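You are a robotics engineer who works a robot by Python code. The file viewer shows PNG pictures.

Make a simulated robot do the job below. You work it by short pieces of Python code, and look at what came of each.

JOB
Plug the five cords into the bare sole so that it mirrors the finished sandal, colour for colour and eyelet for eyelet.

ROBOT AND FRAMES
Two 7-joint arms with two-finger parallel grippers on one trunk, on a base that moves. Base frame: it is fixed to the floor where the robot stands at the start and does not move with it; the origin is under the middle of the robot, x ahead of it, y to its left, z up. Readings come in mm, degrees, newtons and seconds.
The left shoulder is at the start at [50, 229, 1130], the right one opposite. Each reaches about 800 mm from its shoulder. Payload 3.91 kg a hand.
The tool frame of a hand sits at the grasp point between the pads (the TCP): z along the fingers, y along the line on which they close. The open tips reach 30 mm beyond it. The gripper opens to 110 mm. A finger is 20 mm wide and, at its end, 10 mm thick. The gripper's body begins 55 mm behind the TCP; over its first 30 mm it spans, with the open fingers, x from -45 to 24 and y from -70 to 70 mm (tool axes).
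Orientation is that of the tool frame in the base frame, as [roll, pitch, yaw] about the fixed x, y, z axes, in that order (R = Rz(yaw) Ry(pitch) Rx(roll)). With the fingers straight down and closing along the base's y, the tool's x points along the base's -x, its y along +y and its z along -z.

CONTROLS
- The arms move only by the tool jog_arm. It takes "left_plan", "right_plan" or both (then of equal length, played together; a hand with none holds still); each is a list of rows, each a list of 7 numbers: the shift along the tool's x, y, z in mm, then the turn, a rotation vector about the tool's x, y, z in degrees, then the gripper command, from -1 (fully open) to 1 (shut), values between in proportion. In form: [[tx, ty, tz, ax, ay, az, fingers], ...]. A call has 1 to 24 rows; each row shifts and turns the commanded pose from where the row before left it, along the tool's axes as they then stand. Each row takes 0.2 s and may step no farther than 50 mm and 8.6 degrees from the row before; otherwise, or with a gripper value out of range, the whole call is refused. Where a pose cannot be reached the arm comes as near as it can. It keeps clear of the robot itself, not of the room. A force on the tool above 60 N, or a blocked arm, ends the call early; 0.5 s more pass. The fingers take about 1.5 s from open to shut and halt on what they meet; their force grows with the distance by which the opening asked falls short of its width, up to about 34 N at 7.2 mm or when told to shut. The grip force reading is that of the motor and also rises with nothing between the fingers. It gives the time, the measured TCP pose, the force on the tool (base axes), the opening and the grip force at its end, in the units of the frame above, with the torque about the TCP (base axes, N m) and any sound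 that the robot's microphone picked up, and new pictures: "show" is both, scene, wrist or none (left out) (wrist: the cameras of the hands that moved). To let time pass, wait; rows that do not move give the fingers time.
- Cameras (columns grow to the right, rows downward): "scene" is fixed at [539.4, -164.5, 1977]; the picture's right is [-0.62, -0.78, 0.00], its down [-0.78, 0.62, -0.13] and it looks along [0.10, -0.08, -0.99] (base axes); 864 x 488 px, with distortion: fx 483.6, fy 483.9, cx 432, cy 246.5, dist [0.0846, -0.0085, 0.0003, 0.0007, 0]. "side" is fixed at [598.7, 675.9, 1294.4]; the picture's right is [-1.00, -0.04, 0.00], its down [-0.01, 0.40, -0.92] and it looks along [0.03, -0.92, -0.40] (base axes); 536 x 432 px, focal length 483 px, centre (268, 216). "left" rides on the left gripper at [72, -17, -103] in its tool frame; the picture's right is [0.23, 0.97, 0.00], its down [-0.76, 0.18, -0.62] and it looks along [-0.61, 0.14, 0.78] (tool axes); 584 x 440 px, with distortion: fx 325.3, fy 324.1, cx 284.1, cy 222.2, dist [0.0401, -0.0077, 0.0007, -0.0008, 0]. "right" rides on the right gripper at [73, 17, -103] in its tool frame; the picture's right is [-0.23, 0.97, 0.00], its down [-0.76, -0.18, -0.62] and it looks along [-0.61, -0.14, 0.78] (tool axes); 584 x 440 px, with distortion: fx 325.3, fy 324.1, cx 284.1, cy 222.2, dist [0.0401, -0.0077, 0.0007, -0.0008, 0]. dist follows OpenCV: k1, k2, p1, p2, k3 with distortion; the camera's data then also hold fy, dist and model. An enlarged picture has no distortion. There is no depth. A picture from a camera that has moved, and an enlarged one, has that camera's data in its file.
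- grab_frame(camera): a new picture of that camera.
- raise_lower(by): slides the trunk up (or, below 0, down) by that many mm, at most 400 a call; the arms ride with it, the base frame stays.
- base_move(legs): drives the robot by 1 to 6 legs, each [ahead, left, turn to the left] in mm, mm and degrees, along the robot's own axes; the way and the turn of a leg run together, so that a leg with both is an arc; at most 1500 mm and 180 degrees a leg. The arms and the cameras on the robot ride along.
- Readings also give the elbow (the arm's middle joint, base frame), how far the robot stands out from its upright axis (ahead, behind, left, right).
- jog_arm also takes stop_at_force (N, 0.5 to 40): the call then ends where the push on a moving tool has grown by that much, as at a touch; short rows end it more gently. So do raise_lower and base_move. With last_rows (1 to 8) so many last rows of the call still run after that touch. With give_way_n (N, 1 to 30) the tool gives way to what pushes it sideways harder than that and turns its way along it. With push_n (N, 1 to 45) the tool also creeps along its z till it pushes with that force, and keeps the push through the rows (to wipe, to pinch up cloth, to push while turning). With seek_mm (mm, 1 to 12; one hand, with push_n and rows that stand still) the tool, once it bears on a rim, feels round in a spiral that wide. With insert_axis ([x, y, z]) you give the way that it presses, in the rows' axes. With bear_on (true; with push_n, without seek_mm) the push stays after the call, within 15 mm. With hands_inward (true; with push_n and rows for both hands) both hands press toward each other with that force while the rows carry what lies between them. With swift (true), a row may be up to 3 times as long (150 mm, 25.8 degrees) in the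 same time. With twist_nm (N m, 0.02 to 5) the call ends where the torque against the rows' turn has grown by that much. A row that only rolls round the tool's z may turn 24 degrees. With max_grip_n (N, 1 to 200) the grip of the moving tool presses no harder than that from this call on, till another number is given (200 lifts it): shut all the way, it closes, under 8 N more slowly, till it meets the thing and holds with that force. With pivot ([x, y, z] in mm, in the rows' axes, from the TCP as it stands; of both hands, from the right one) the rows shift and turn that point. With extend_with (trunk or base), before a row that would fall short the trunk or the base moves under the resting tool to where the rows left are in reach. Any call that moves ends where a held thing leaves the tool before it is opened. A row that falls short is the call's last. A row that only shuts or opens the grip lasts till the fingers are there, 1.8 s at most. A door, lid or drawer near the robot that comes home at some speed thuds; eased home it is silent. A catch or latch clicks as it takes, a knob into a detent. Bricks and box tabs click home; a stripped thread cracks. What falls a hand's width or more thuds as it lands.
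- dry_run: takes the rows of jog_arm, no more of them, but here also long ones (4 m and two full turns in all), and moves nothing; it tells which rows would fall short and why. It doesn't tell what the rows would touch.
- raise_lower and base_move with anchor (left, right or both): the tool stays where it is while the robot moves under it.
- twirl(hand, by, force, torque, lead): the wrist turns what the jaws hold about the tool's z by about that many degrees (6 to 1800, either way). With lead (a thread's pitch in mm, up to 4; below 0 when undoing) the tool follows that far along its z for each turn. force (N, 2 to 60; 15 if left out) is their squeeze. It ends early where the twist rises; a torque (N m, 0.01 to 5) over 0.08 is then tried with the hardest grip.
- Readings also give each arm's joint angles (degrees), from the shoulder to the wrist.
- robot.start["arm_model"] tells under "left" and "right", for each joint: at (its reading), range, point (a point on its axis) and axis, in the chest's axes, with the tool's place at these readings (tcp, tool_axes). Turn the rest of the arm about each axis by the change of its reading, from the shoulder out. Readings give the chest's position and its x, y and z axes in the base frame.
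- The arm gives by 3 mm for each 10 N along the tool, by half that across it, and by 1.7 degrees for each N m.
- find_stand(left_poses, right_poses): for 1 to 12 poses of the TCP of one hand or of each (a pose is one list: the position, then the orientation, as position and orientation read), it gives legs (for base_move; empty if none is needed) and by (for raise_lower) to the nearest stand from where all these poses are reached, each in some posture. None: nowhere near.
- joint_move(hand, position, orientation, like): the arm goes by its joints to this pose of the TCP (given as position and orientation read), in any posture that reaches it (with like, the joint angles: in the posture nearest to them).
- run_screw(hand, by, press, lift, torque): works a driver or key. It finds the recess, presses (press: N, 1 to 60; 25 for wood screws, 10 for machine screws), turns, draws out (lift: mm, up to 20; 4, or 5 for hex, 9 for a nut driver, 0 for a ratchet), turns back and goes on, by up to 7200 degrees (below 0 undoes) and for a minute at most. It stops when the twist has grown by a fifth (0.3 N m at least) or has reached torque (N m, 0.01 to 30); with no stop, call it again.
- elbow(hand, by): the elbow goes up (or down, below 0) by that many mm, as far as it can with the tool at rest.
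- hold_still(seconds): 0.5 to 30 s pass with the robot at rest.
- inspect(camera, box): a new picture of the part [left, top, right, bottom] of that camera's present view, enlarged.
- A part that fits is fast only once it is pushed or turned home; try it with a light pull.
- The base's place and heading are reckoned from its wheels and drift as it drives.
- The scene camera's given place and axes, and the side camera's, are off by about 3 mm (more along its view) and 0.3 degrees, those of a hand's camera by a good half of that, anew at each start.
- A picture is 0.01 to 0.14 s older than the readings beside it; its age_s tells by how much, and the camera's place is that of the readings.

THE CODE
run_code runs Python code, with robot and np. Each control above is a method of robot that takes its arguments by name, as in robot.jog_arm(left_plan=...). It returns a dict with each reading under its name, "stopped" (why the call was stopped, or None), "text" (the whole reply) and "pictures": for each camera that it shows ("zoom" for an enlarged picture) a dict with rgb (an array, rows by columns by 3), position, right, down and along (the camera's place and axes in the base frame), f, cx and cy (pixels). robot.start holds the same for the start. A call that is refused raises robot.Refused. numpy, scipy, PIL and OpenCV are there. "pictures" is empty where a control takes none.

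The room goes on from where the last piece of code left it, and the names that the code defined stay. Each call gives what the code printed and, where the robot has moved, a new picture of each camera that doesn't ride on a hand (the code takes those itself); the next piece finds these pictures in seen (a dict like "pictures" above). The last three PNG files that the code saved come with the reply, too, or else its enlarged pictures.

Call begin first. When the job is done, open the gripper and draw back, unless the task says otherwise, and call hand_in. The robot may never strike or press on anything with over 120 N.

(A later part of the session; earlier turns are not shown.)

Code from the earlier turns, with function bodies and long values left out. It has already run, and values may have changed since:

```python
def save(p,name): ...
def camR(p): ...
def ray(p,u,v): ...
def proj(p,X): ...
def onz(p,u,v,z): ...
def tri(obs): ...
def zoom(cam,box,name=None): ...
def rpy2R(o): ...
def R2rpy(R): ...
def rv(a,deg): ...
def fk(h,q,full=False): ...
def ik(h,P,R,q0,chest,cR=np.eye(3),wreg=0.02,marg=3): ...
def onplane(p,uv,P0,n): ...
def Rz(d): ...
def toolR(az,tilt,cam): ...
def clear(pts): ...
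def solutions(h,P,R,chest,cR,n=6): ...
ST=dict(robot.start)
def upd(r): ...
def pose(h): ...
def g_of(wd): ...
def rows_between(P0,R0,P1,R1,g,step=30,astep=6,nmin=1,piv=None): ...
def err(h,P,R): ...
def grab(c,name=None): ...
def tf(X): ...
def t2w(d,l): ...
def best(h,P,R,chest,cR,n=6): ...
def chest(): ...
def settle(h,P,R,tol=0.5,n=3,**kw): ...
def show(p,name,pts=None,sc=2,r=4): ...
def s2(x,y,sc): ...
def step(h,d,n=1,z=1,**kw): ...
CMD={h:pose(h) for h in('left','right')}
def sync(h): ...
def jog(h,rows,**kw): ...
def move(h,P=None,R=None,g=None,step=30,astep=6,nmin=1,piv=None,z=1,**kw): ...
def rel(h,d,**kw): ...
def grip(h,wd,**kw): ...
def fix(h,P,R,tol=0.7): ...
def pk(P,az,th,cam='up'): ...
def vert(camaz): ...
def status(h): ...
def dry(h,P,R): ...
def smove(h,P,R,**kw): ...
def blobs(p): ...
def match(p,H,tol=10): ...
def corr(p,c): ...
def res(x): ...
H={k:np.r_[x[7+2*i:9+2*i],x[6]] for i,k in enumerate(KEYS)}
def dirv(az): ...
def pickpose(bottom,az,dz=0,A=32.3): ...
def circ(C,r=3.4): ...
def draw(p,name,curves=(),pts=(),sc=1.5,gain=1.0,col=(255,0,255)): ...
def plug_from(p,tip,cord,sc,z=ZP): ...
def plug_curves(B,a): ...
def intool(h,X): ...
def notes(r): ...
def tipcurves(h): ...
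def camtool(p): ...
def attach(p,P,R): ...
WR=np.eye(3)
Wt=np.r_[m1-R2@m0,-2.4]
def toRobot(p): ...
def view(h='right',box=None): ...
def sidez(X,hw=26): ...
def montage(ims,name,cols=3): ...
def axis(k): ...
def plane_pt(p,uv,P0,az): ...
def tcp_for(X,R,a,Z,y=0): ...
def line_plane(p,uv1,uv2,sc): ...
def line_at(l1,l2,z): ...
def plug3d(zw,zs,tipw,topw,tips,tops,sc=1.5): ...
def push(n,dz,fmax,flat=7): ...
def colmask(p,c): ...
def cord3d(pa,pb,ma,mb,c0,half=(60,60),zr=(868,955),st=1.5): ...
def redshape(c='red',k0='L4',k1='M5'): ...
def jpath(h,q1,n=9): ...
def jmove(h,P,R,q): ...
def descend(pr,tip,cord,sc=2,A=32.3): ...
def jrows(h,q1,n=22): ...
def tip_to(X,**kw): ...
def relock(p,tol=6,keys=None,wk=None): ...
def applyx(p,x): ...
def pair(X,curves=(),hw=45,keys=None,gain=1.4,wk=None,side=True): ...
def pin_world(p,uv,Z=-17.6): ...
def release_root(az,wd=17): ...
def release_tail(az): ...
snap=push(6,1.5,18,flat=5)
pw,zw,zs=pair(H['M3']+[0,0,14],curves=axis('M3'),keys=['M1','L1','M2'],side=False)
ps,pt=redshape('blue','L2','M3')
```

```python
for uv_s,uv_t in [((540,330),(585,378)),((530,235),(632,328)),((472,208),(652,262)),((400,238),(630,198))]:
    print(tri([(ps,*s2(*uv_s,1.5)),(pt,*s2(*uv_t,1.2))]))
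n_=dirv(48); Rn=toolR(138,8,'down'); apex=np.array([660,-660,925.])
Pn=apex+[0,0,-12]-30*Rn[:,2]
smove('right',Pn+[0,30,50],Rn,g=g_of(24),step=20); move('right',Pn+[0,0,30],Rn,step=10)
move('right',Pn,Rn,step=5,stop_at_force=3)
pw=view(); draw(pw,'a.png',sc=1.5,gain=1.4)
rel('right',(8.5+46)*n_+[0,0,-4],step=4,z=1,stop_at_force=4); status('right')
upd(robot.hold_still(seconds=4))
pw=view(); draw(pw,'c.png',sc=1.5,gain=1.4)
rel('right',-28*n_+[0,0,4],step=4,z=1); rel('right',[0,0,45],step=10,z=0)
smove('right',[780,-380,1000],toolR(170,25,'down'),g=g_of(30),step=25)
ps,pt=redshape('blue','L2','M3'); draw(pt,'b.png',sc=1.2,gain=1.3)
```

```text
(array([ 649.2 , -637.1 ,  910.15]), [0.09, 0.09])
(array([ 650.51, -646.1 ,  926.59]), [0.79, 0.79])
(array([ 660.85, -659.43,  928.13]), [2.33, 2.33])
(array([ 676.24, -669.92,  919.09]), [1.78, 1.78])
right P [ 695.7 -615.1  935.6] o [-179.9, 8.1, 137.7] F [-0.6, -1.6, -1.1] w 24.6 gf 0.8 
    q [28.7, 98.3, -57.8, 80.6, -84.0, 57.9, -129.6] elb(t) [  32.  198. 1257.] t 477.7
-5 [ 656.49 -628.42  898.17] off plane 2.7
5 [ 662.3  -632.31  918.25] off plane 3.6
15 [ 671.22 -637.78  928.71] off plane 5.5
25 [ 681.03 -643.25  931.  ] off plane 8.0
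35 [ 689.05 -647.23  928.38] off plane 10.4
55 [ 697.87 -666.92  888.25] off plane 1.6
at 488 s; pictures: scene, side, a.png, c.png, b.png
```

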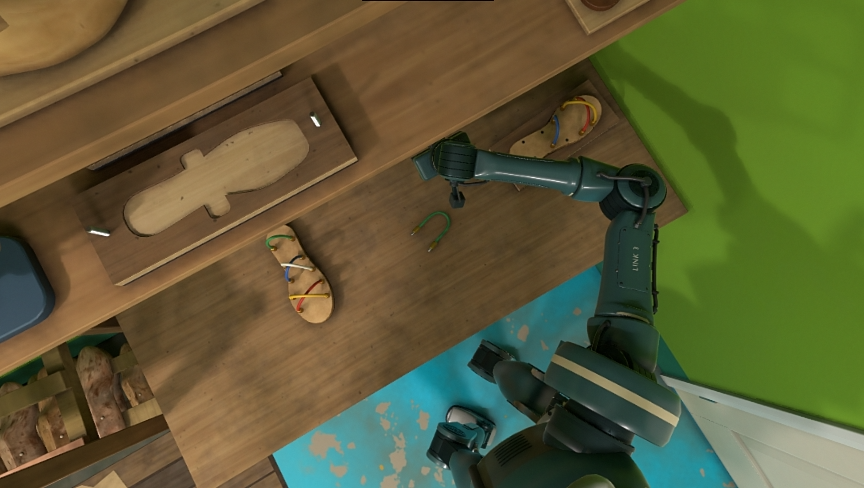

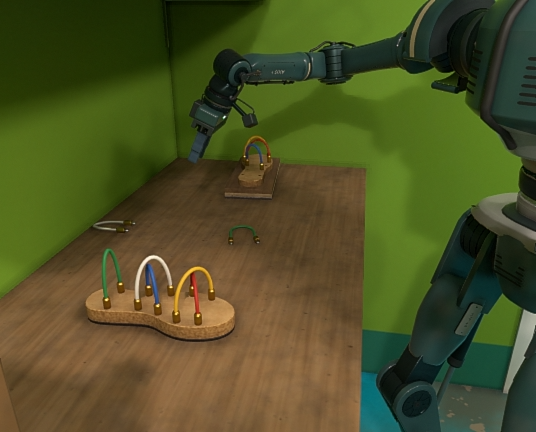

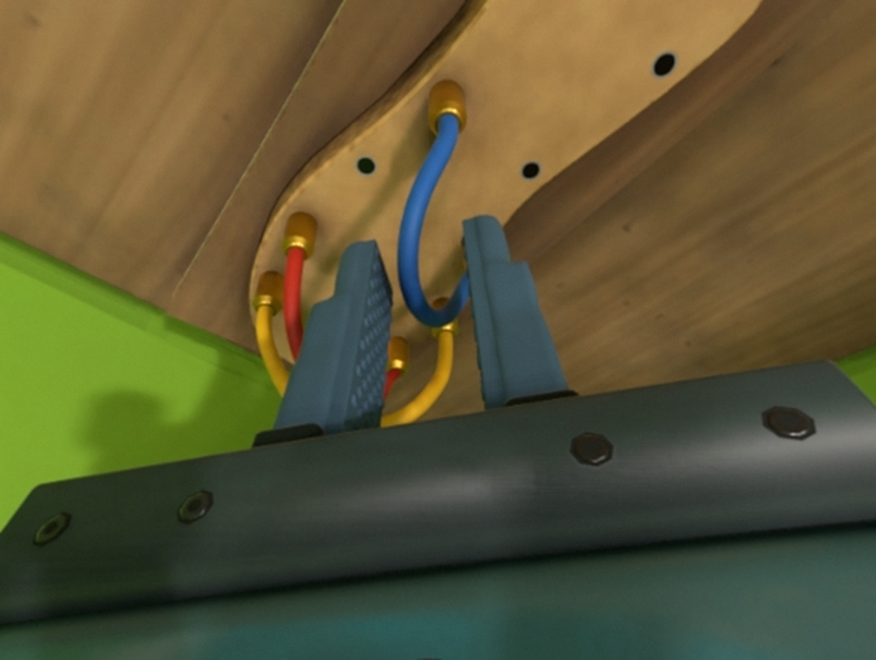

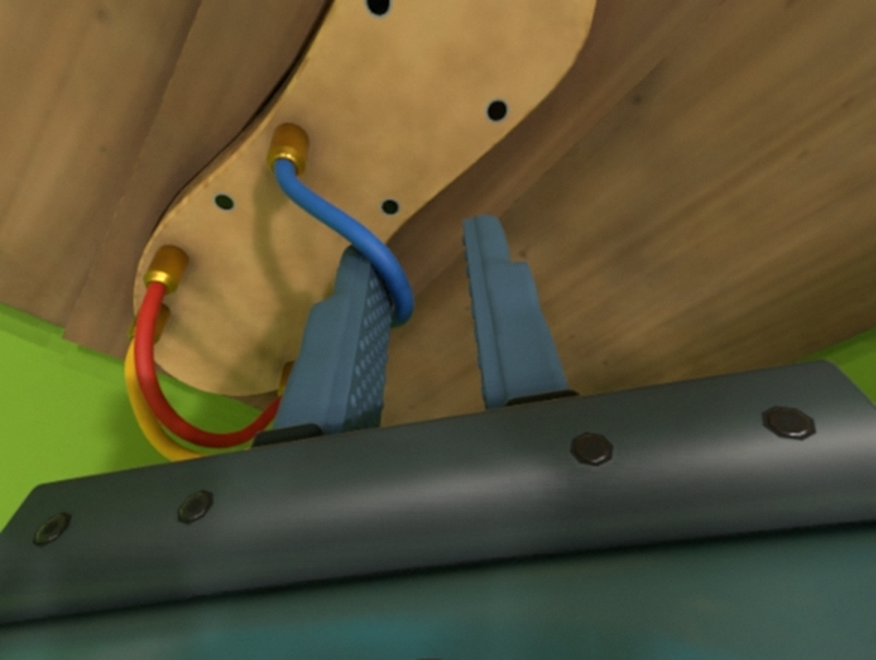

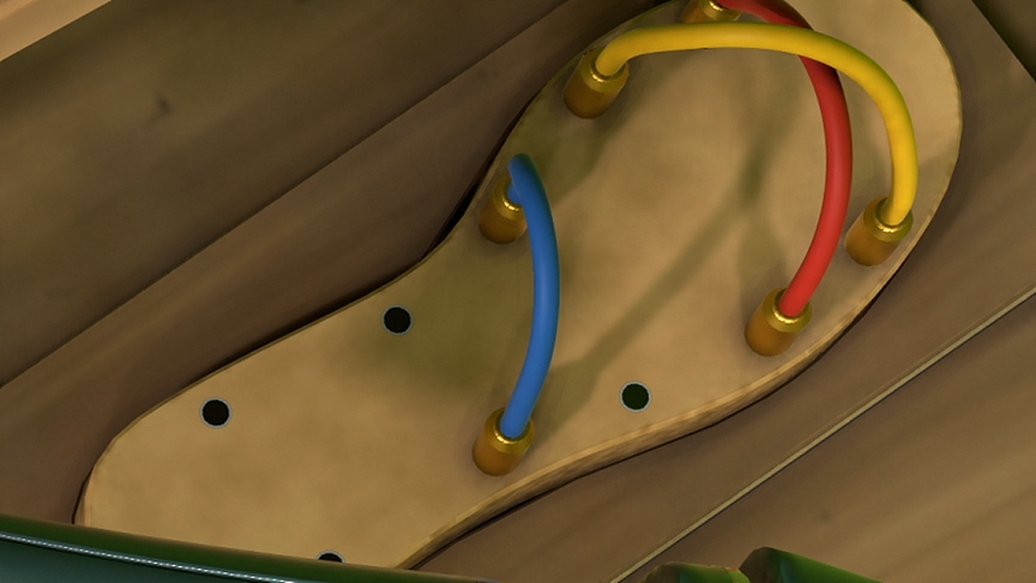

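```python
Wr=WR@np.array([962,-339,827])+Wt; print(Wr)
Rw=toolR(172,40,'down')
Ph=Wr-28*Rw[:,2]+[-10,0,50]
smove('right',Ph+[-50,0,40],Rw,step=20,g=g_of(30)); status('right')
smove('right',Ph,Rw,step=12,z=2); status('right')
pr=view(); show(pr,'a.png',[Wr])
zs=view('side',[70,150,190,260]); draw(zs,'b.png',sc=1.5)
```

```text
[ 956.85 -346.28  824.6 ]
right P [ 882.8 -339.   933. ] o [-179.6, 40.1, 172.4] F [0.7, 0.6, 0.7] w 30.4 gf 0.0 
    q [42.1, 55.4, -44.5, 79.2, -146.2, 61.7, -127.0] elb(t) [ 116.  322. 1094.] t 490.0
right P [ 931.7 -340.9  894. ] o [-179.5, 40.1, 172.4] F [0.5, -0.5, -0.2] w 30.4 gf 0.1 
    q [48.1, 45.4, -46.8, 57.3, -146.3, 51.9, -135.6] elb(t) [ 132.  377. 1081.] t 491.8
at 492 s; pictures: scene, side, a.png, b.png
```

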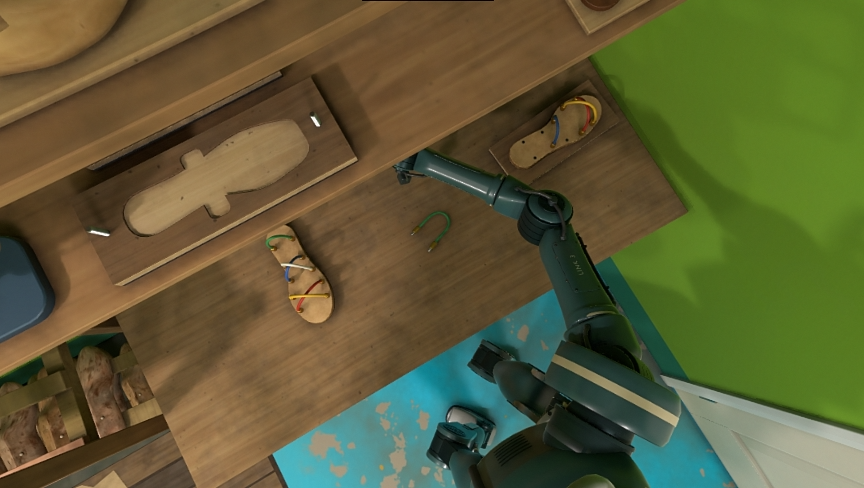

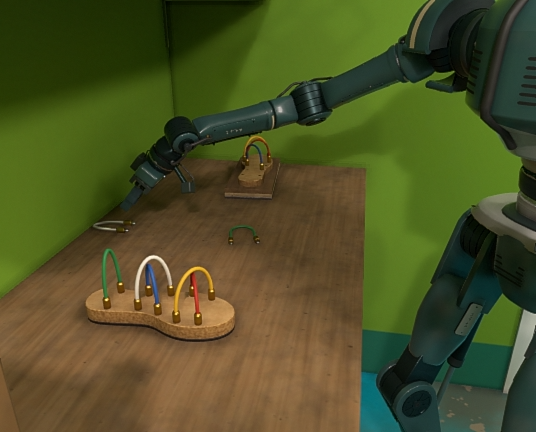

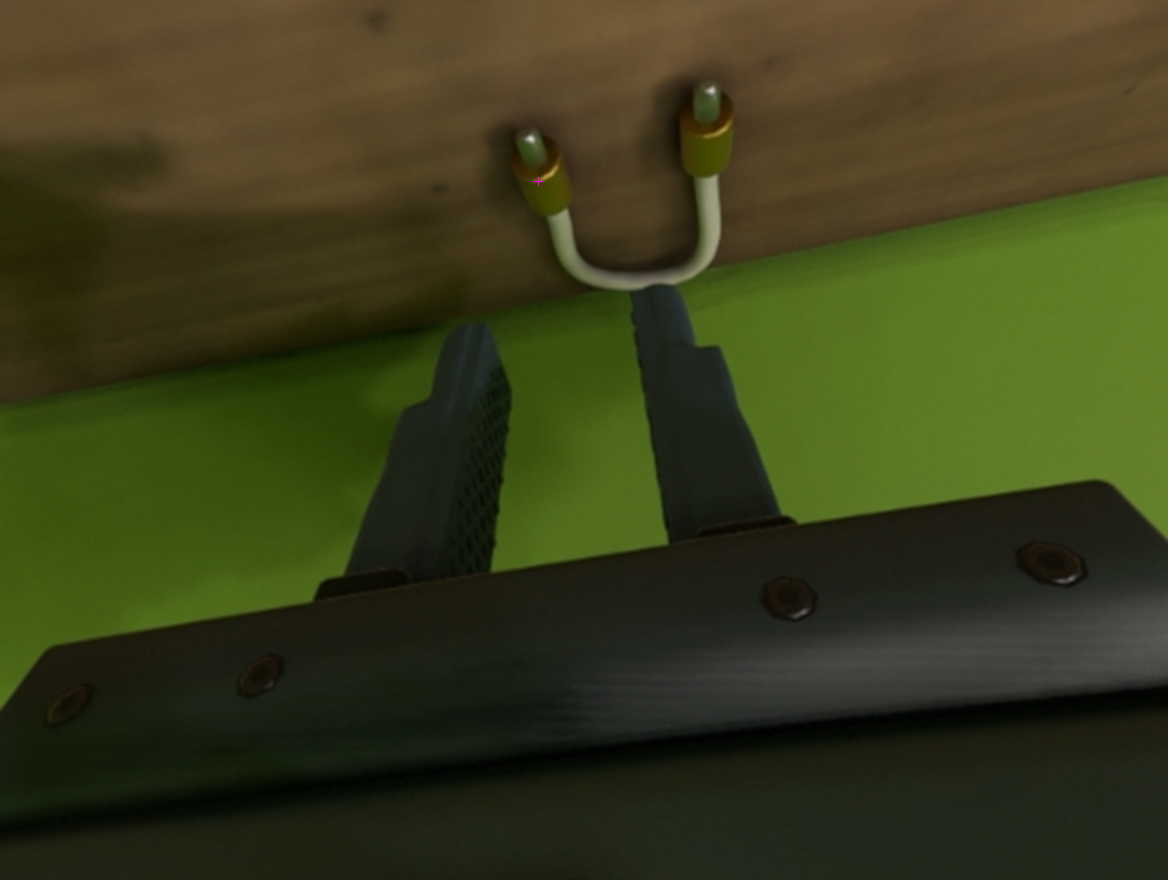

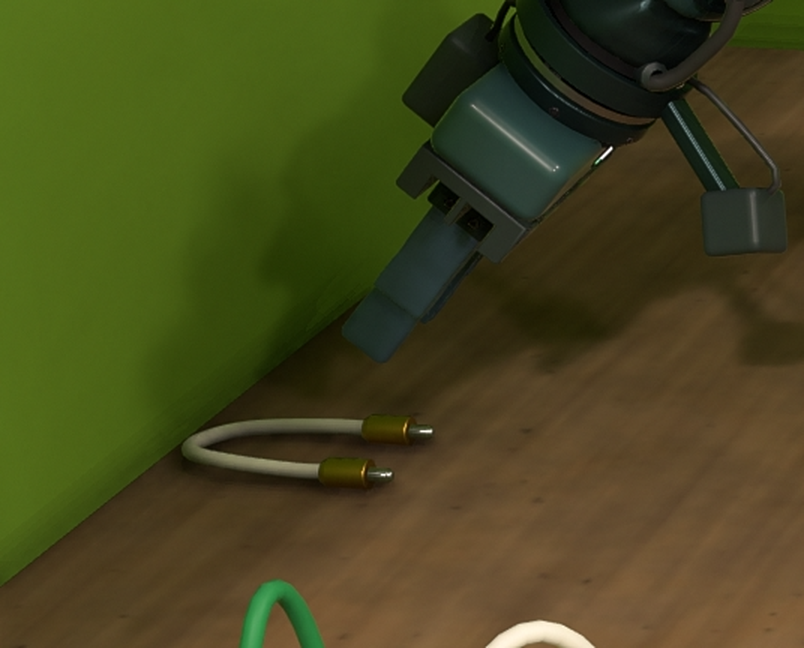

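```python
pa_=attach(pr,*CMD['right'])
T=onz(pa_,*s2(529,140,2),826); U=onz(pa_,*s2(558,212,2),826); a=(T-U)/np.linalg.norm(T-U); azw=np.degrees(np.arctan2(a[1],a[0])); print(T,U,azw)
Fc=T-15.5*a; Rw=toolR(azw,40,'down'); Pg=np.r_[(Fc+12.7*a)[:2],820+29.4]
smove('right',Pg+[0,0,7],Rw,step=8,z=1)
rel('right',[0,0,-11],step=1.5,stop_at_force=2.5); status('right')
show(view(),'a.png',sc=1.5)
rel('right',[0,0,0.3]); grip('right',0); status('right')
assert 9<ST['right_width']<12.5
rel('right',[0,0,5],step=3,z=0); rel('right',[-40,25,0],step=6,z=2); status('right')
show(view(),'b.png',sc=1.5)
```

```text
[ 940.58 -344.74  826.  ] [ 971.93 -348.4   826.  ] 173.33649860304024
  >> stopped in row 7 (right hand): touch
right P [ 945.3 -342.8  849.4] o [-179.5, 40.0, 173.9] F [0.3, -0.2, 1.3] w 30.3 gf 0.0 
    q [50.0, 38.9, -48.4, 41.8, -144.3, 41.9, -142.1] elb(t) [ 138.  411. 1073.] t 495.5
right P [ 945.3 -342.8  849.4] o [-179.5, 40.0, 173.9] F [-0.5, 0.7, 0.2] w 10.7 gf 34.0 
    q [50.0, 38.9, -48.4, 41.9, -144.3, 41.9, -142.1] elb(t) [ 138.  411. 1073.] t 496.9
right P [ 905.1 -317.3  853.9] o [-179.6, 39.8, 173.8] F [-0.1, -0.9, 0.2] w 10.7 gf 33.8 
    q [43.4, 44.8, -49.1, 61.1, -150.4, 49.6, -128.8] elb(t) [ 123.  373. 1066.] t 499.8
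at 500 s; pictures: scene, side, a.png, b.png
```

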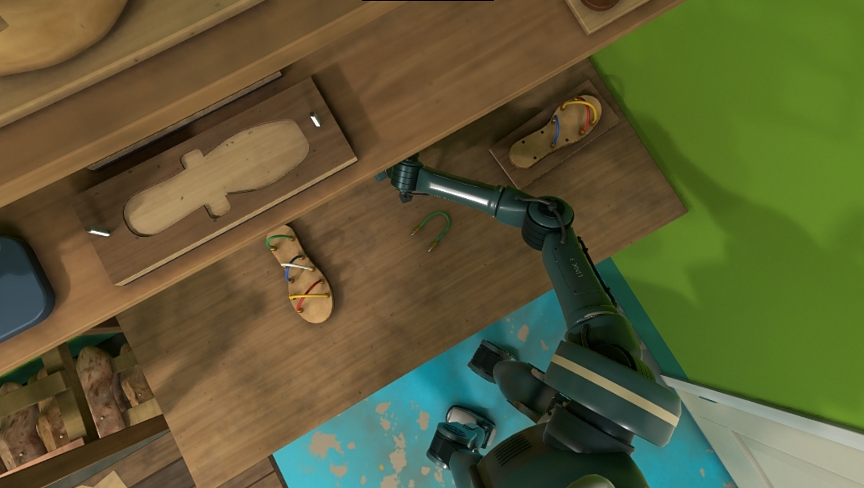

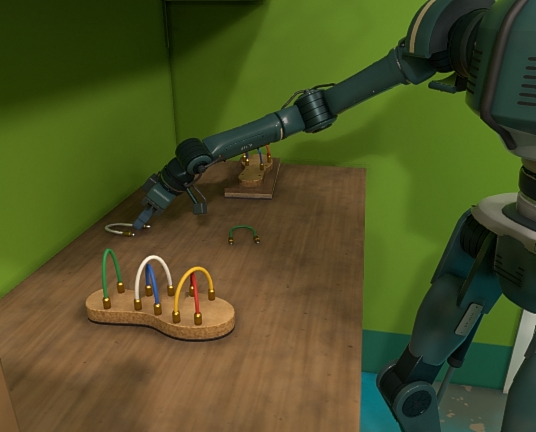

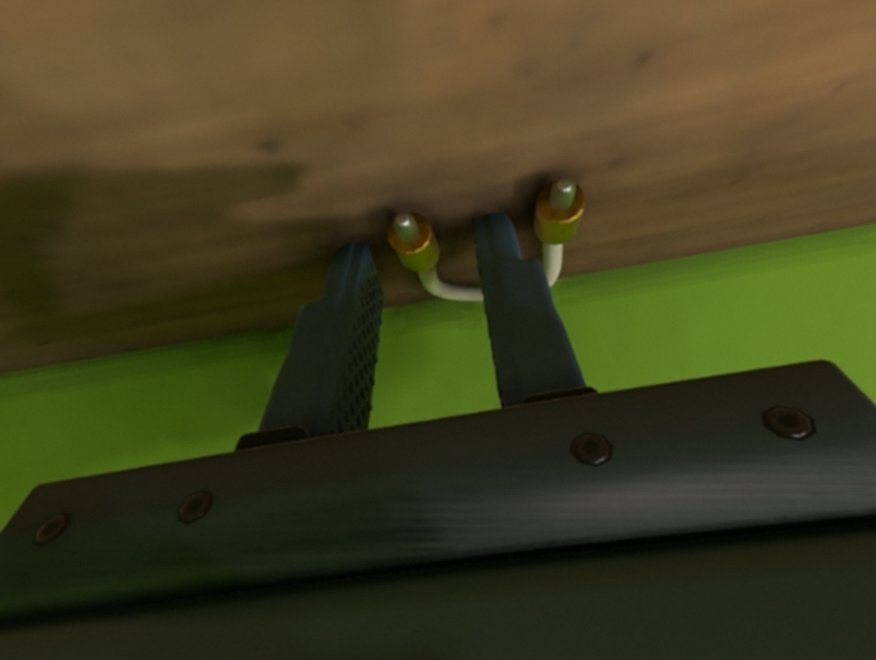

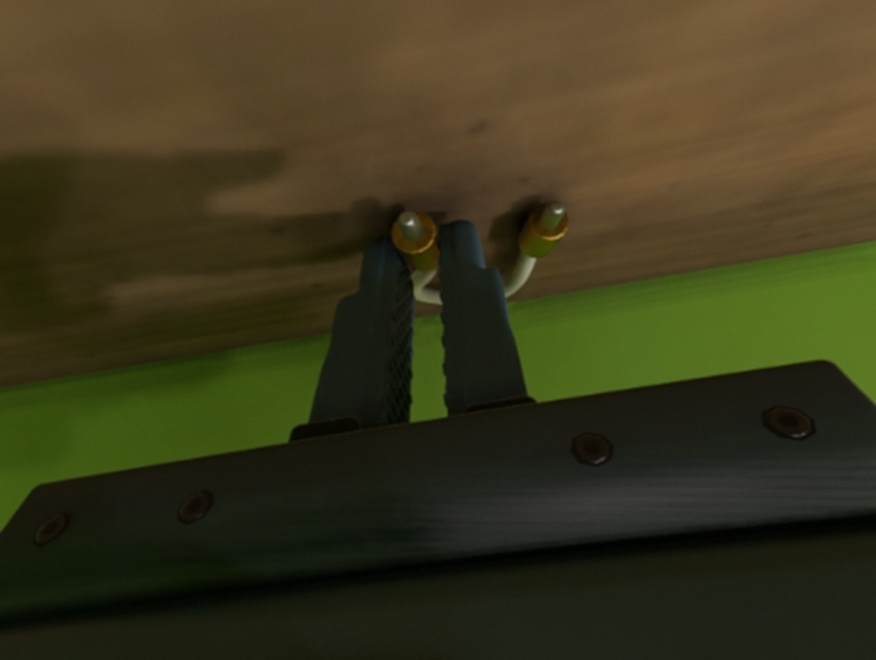

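```python
print(status('right'))
print(CMD['right'])
sc=view('scene')
show(sc,'a.png')
pr=view()
show(pr,'b.png')
```

```text
right P [ 905.1 -317.3  853.9] o [-179.6, 39.8, 173.8] F [-0.1, -0.9, 0.2] w 10.7 gf 33.8 
    q [43.4, 44.8, -49.1, 61.1, -150.4, 49.6, -128.8] elb(t) [ 123.  373. 1066.] t 499.8
None
(array([ 905.3, -317.8,  854.7]), array([[-0.76,  0.11,  0.64],
       [ 0.08,  0.99, -0.08],
       [-0.64, -0.01, -0.77]]))
at 500 s; pictures: a.png, b.png
```

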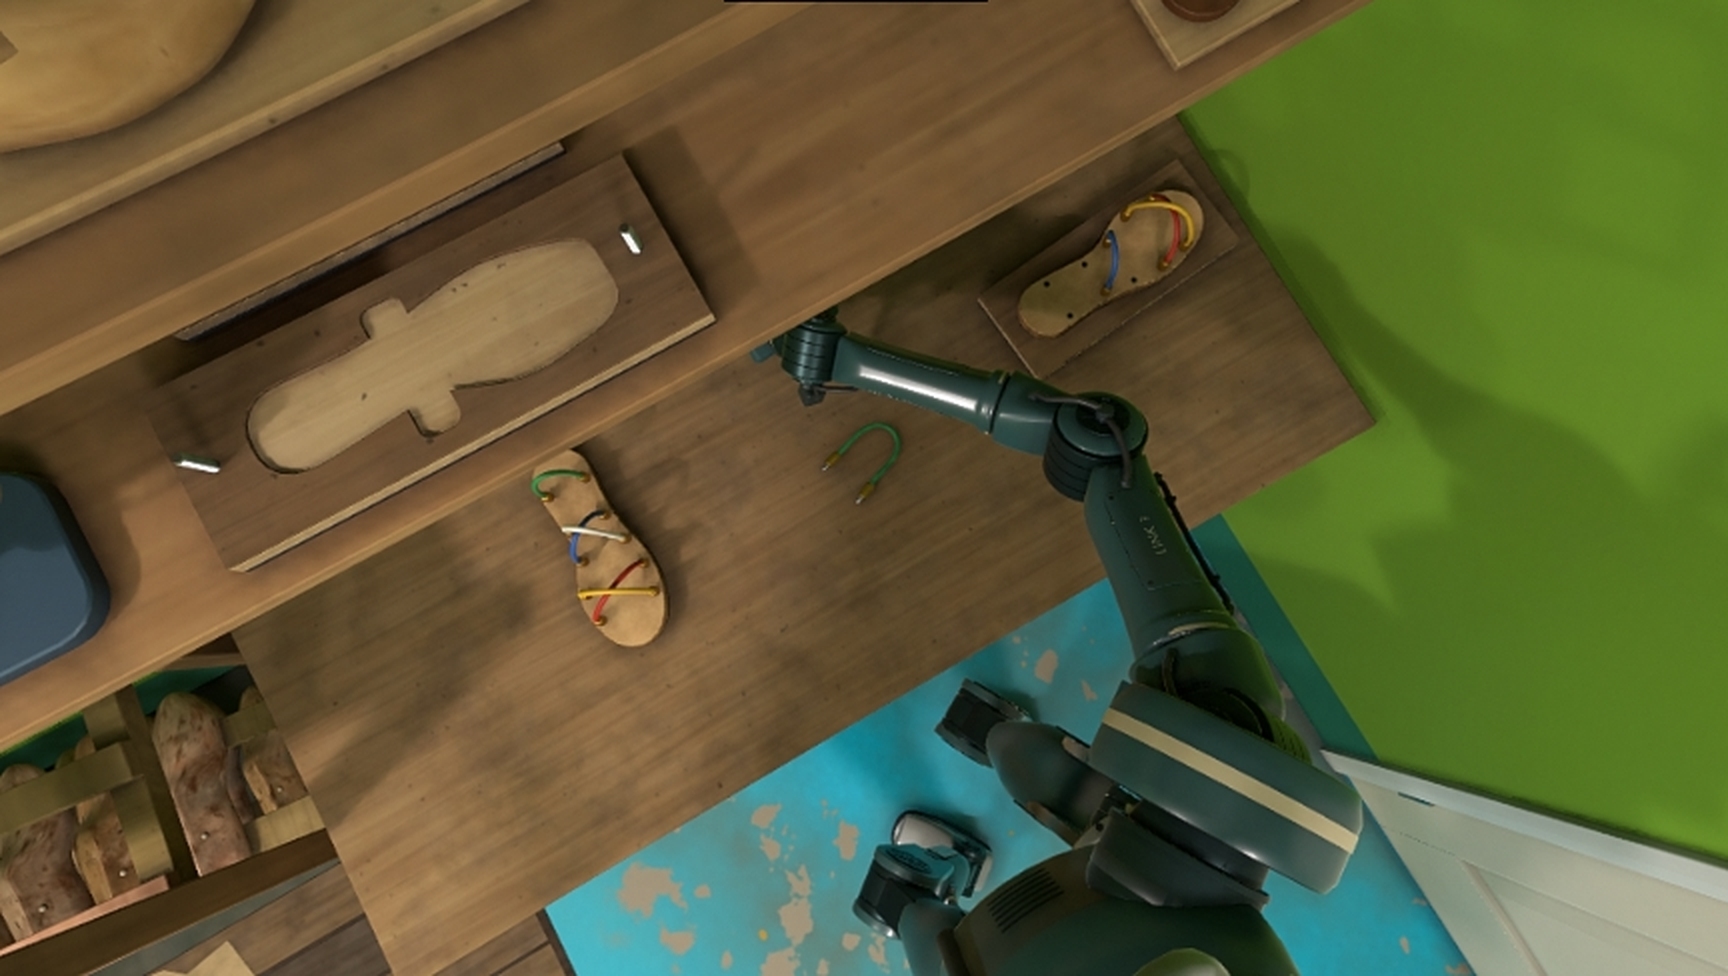

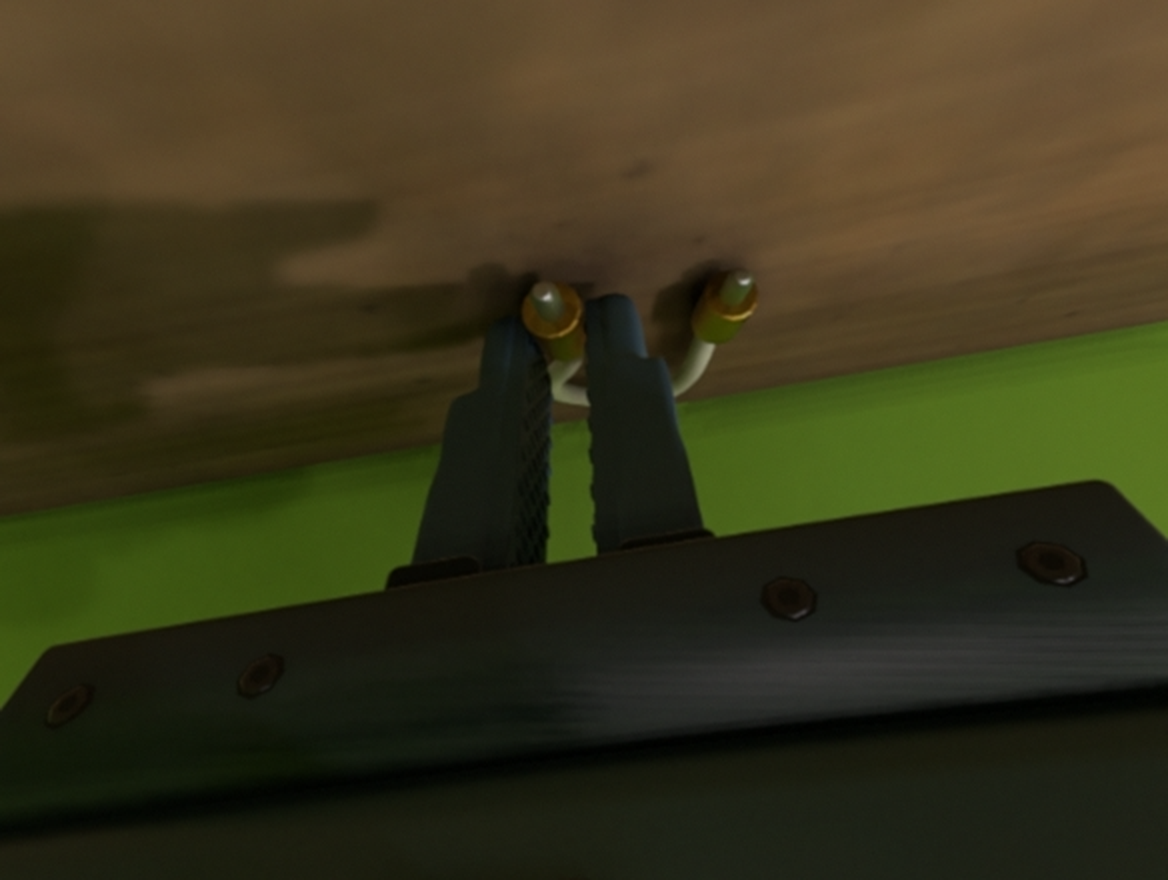

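```python
smove('right',[865,-303,854.7],toolR(158,40,'down'),step=8,astep=3,z=0,stop_at_force=6); status('right')
smove('right',[825,-277,854.7],toolR(143,40,'down'),step=8,astep=3,z=1,stop_at_force=6); status('right')
pr=view(); show(pr,'b.png')
sd=view('side'); show(sd,'a.png')
```

```text
right P [ 867.2 -302.6  853.6] o [179.8, 40.0, 157.7] F [-0.1, 0.8, -1.0] w 10.7 gf 34.6 
    q [40.9, 43.9, -50.2, 71.0, -160.8, 65.5, -105.3] elb(t) [ 117.  376. 1057.] t 502.0
right P [ 825.3 -276.2  855.8] o [179.7, 39.8, 142.3] F [0.6, -0.2, -0.3] w 10.7 gf 34.5 
    q [47.2, 42.3, -63.0, 75.4, -159.0, 80.3, -83.1] elb(t) [ 131.  392. 1066.] t 504.6
at 506 s; pictures: scene, side, b.png, a.png
```

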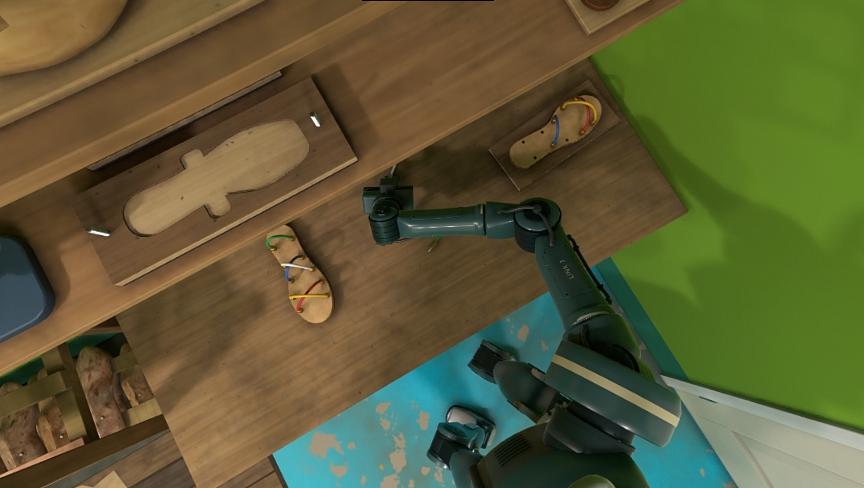

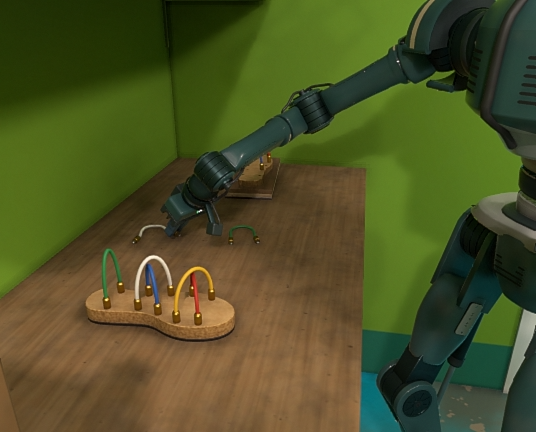

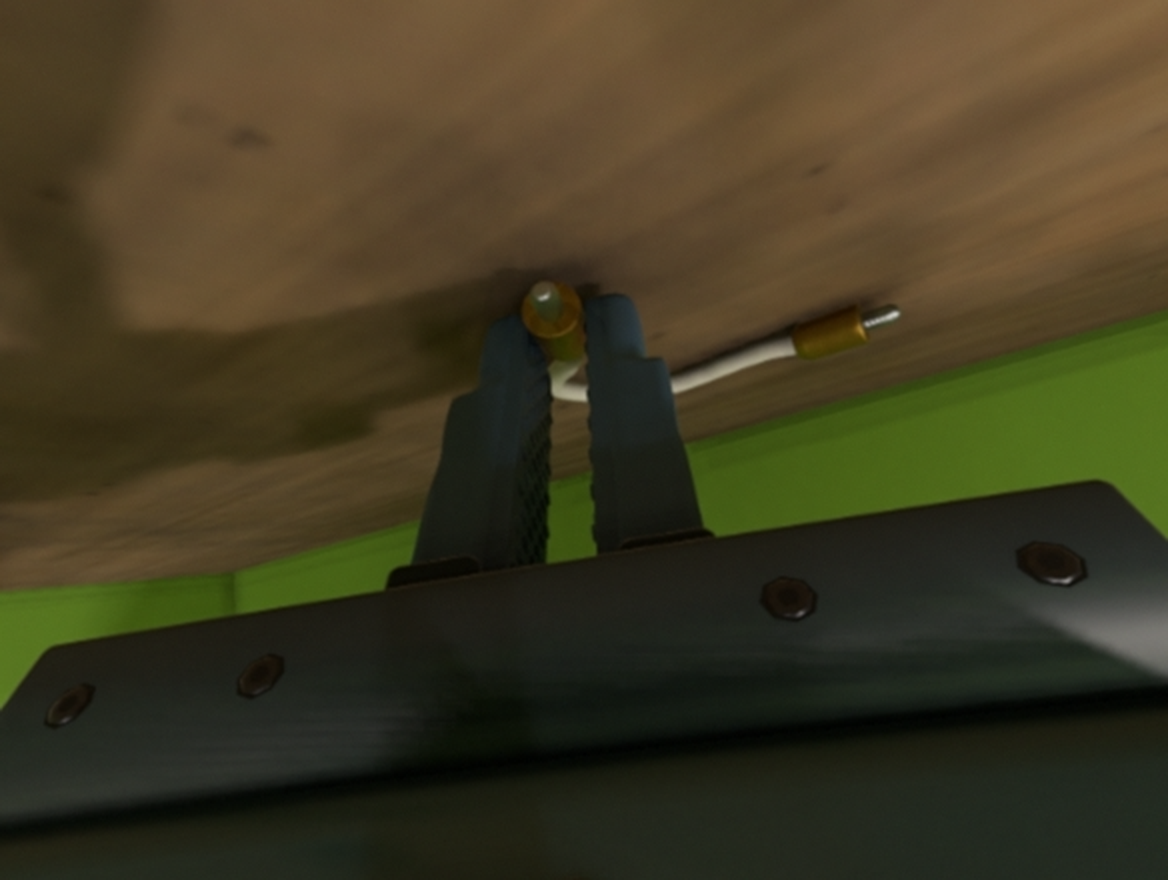

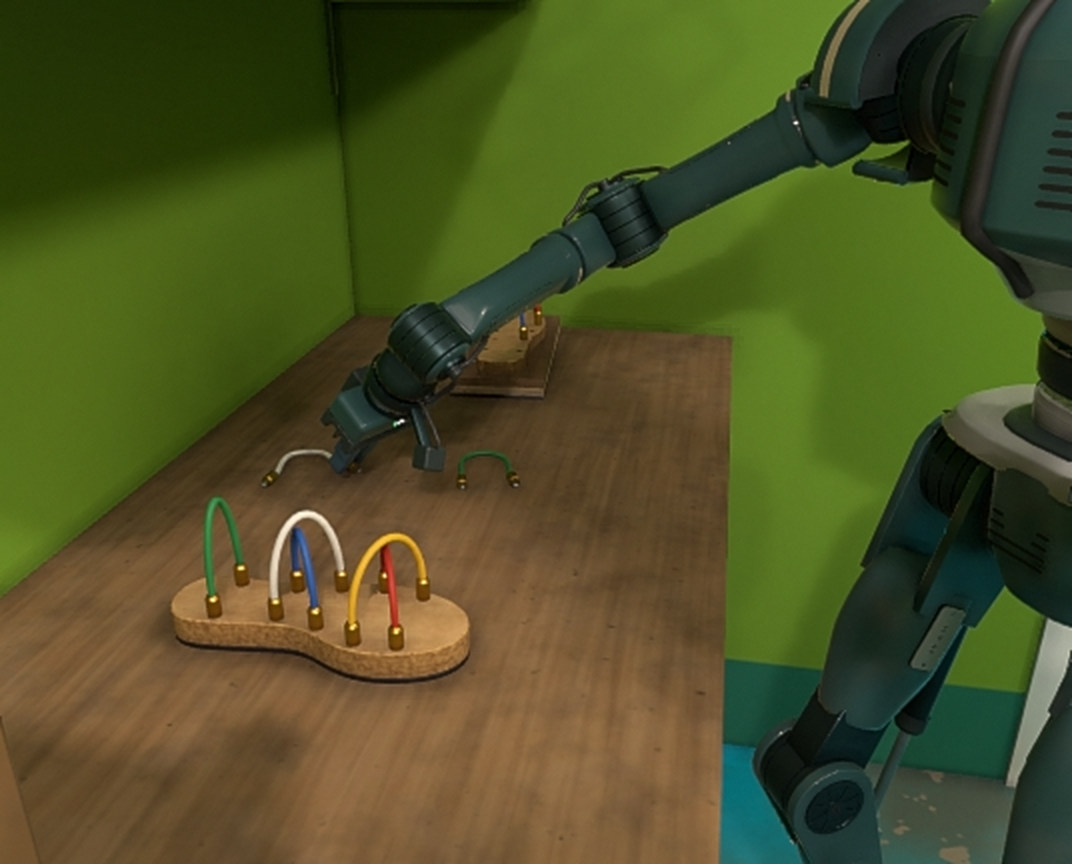

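```python
smove('right',[770,-232,854.7],toolR(143,40,'down'),step=8,astep=3,z=1,stop_at_force=6); status('right')
pr=view(); show(pr,'b.png',sc=1.5)
sd=view('side',[100,190,300,350]); show(sd,'a.png',sc=1.5)
```

```text
right P [ 770.6 -231.7  854.9] o [179.7, 39.8, 142.3] F [0.6, -0.4, -0.2] w 10.7 gf 33.8 
    q [53.0, 42.7, -77.1, 86.2, -154.7, 87.6, -69.7] elb(t) [ 141.  398. 1083.] t 512.2
at 513 s; pictures: scene, side, b.png, a.png
```

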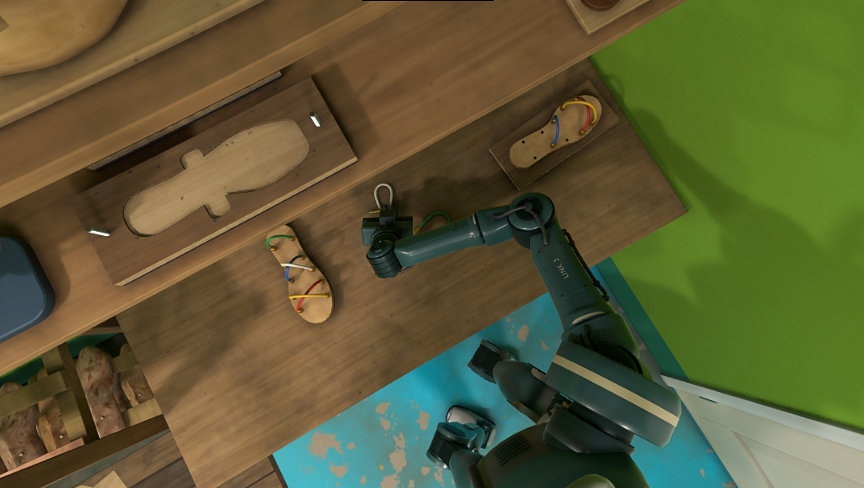

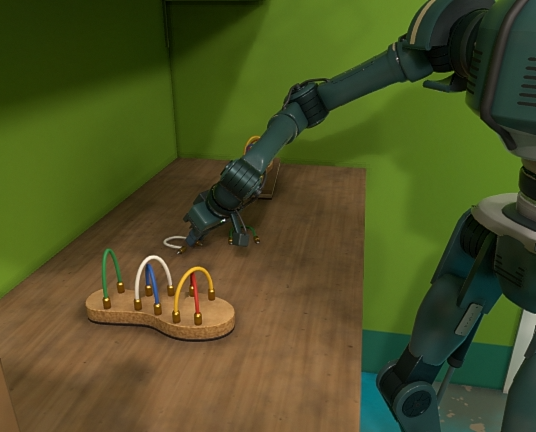

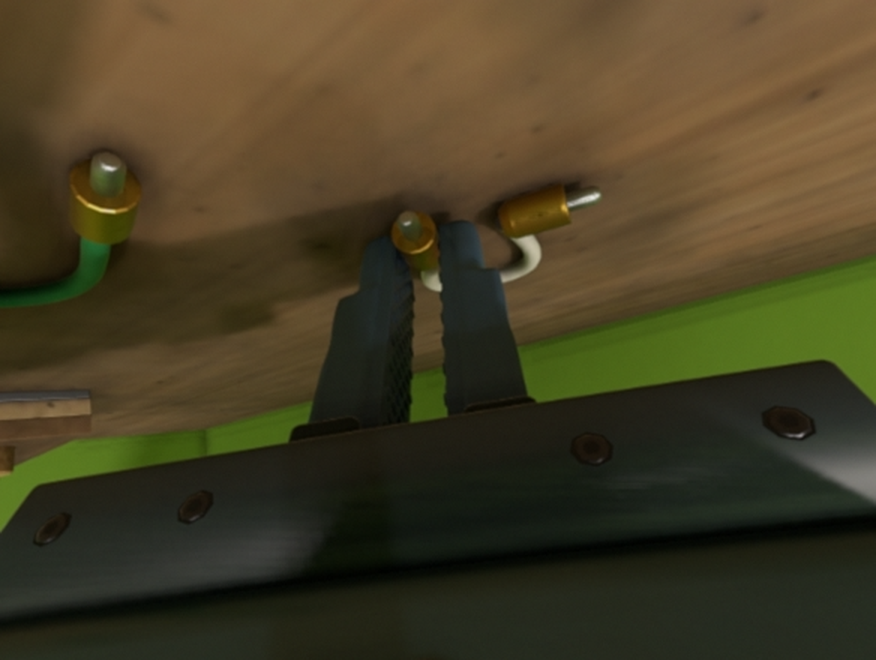

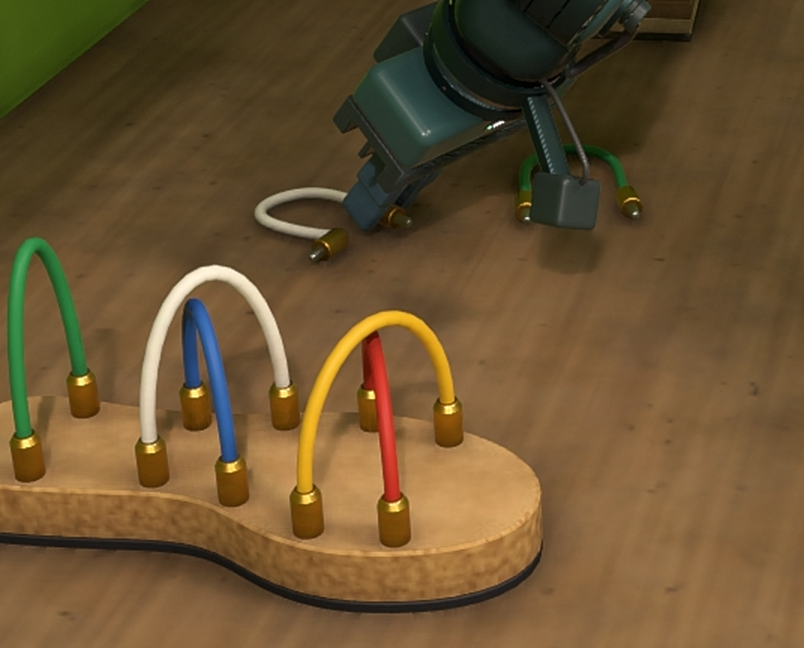

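```python
smove('right',[690,-168,854.7],toolR(140,40,'down'),step=8,astep=3,z=0,stop_at_force=6); status('right')
smove('right',[600,-90,854.7],toolR(135,40,'down'),step=8,astep=3,z=1,stop_at_force=6); status('right')
pr=view(); show(pr,'b.png',sc=1.5)
sd=view('side',[150,190,350,350]); show(sd,'a.png',sc=1.5)
```

```text
right P [ 691.1 -167.2  855.5] o [179.5, 40.0, 139.2] F [0.4, -0.5, 1.0] w 10.7 gf 34.0 
    q [64.5, 35.1, -97.6, 94.7, -144.4, 96.8, -47.7] elb(t) [ 156.  448. 1108.] t 517.7
right P [600.6 -89.5 855. ] o [179.4, 39.8, 134.1] F [-0.3, 1.1, -0.1] w 10.7 gf 34.1 
    q [72.5, 17.1, -111.4, 94.3, -127.9, 102.0, -24.7] elb(t) [ 152.  548. 1129.] t 522.9
at 523 s; pictures: scene, side, b.png, a.png
```

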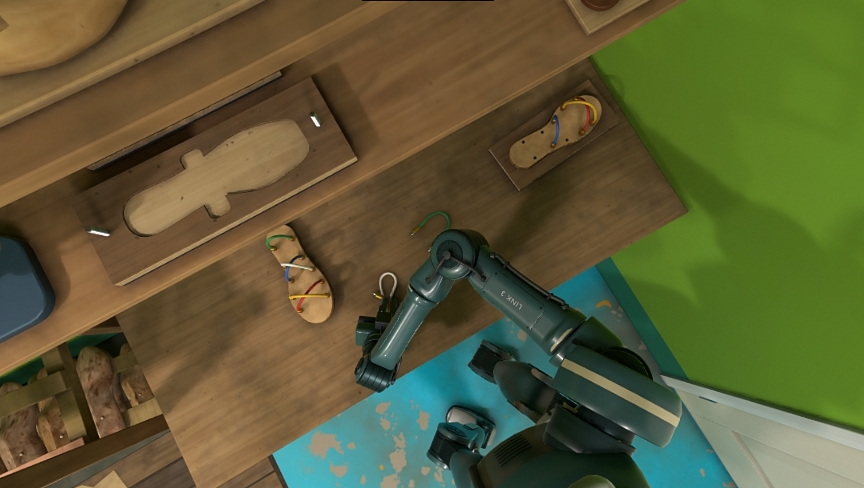

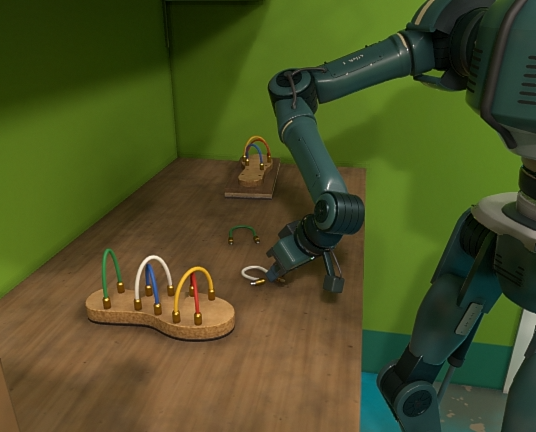

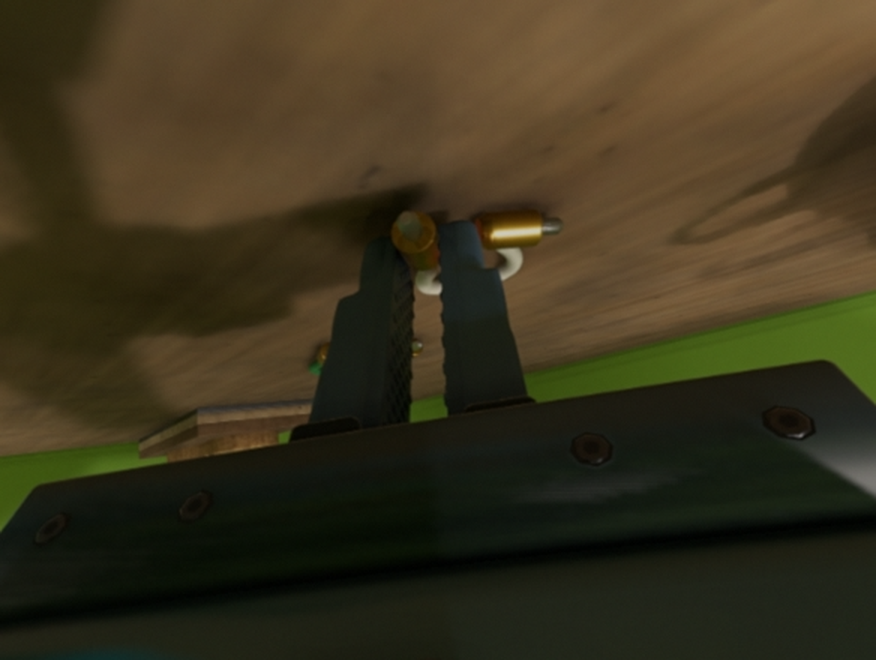

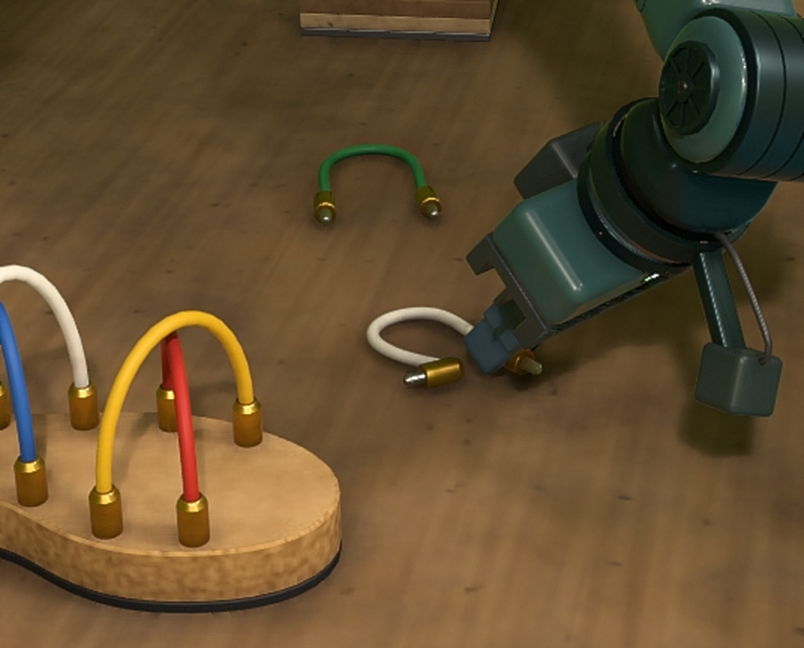

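```python
rel('right',28*dirv(225),step=4,z=3); status('right')
pr=view(); show(pr,'b.png',sc=1.5)
sd=view('side',[200,230,350,330]); show(sd,'a.png',sc=1.5)
```

```text
right P [ 581.2 -108.6  854.4] o [179.5, 39.8, 134.1] F [0.6, -0.1, 0.1] w 10.7 gf 33.7 
    q [72.0, 19.7, -112.3, 100.4, -128.5, 103.6, -21.0] elb(t) [ 156.  540. 1128.] t 525.3
at 525 s; pictures: scene, side, b.png, a.png
```

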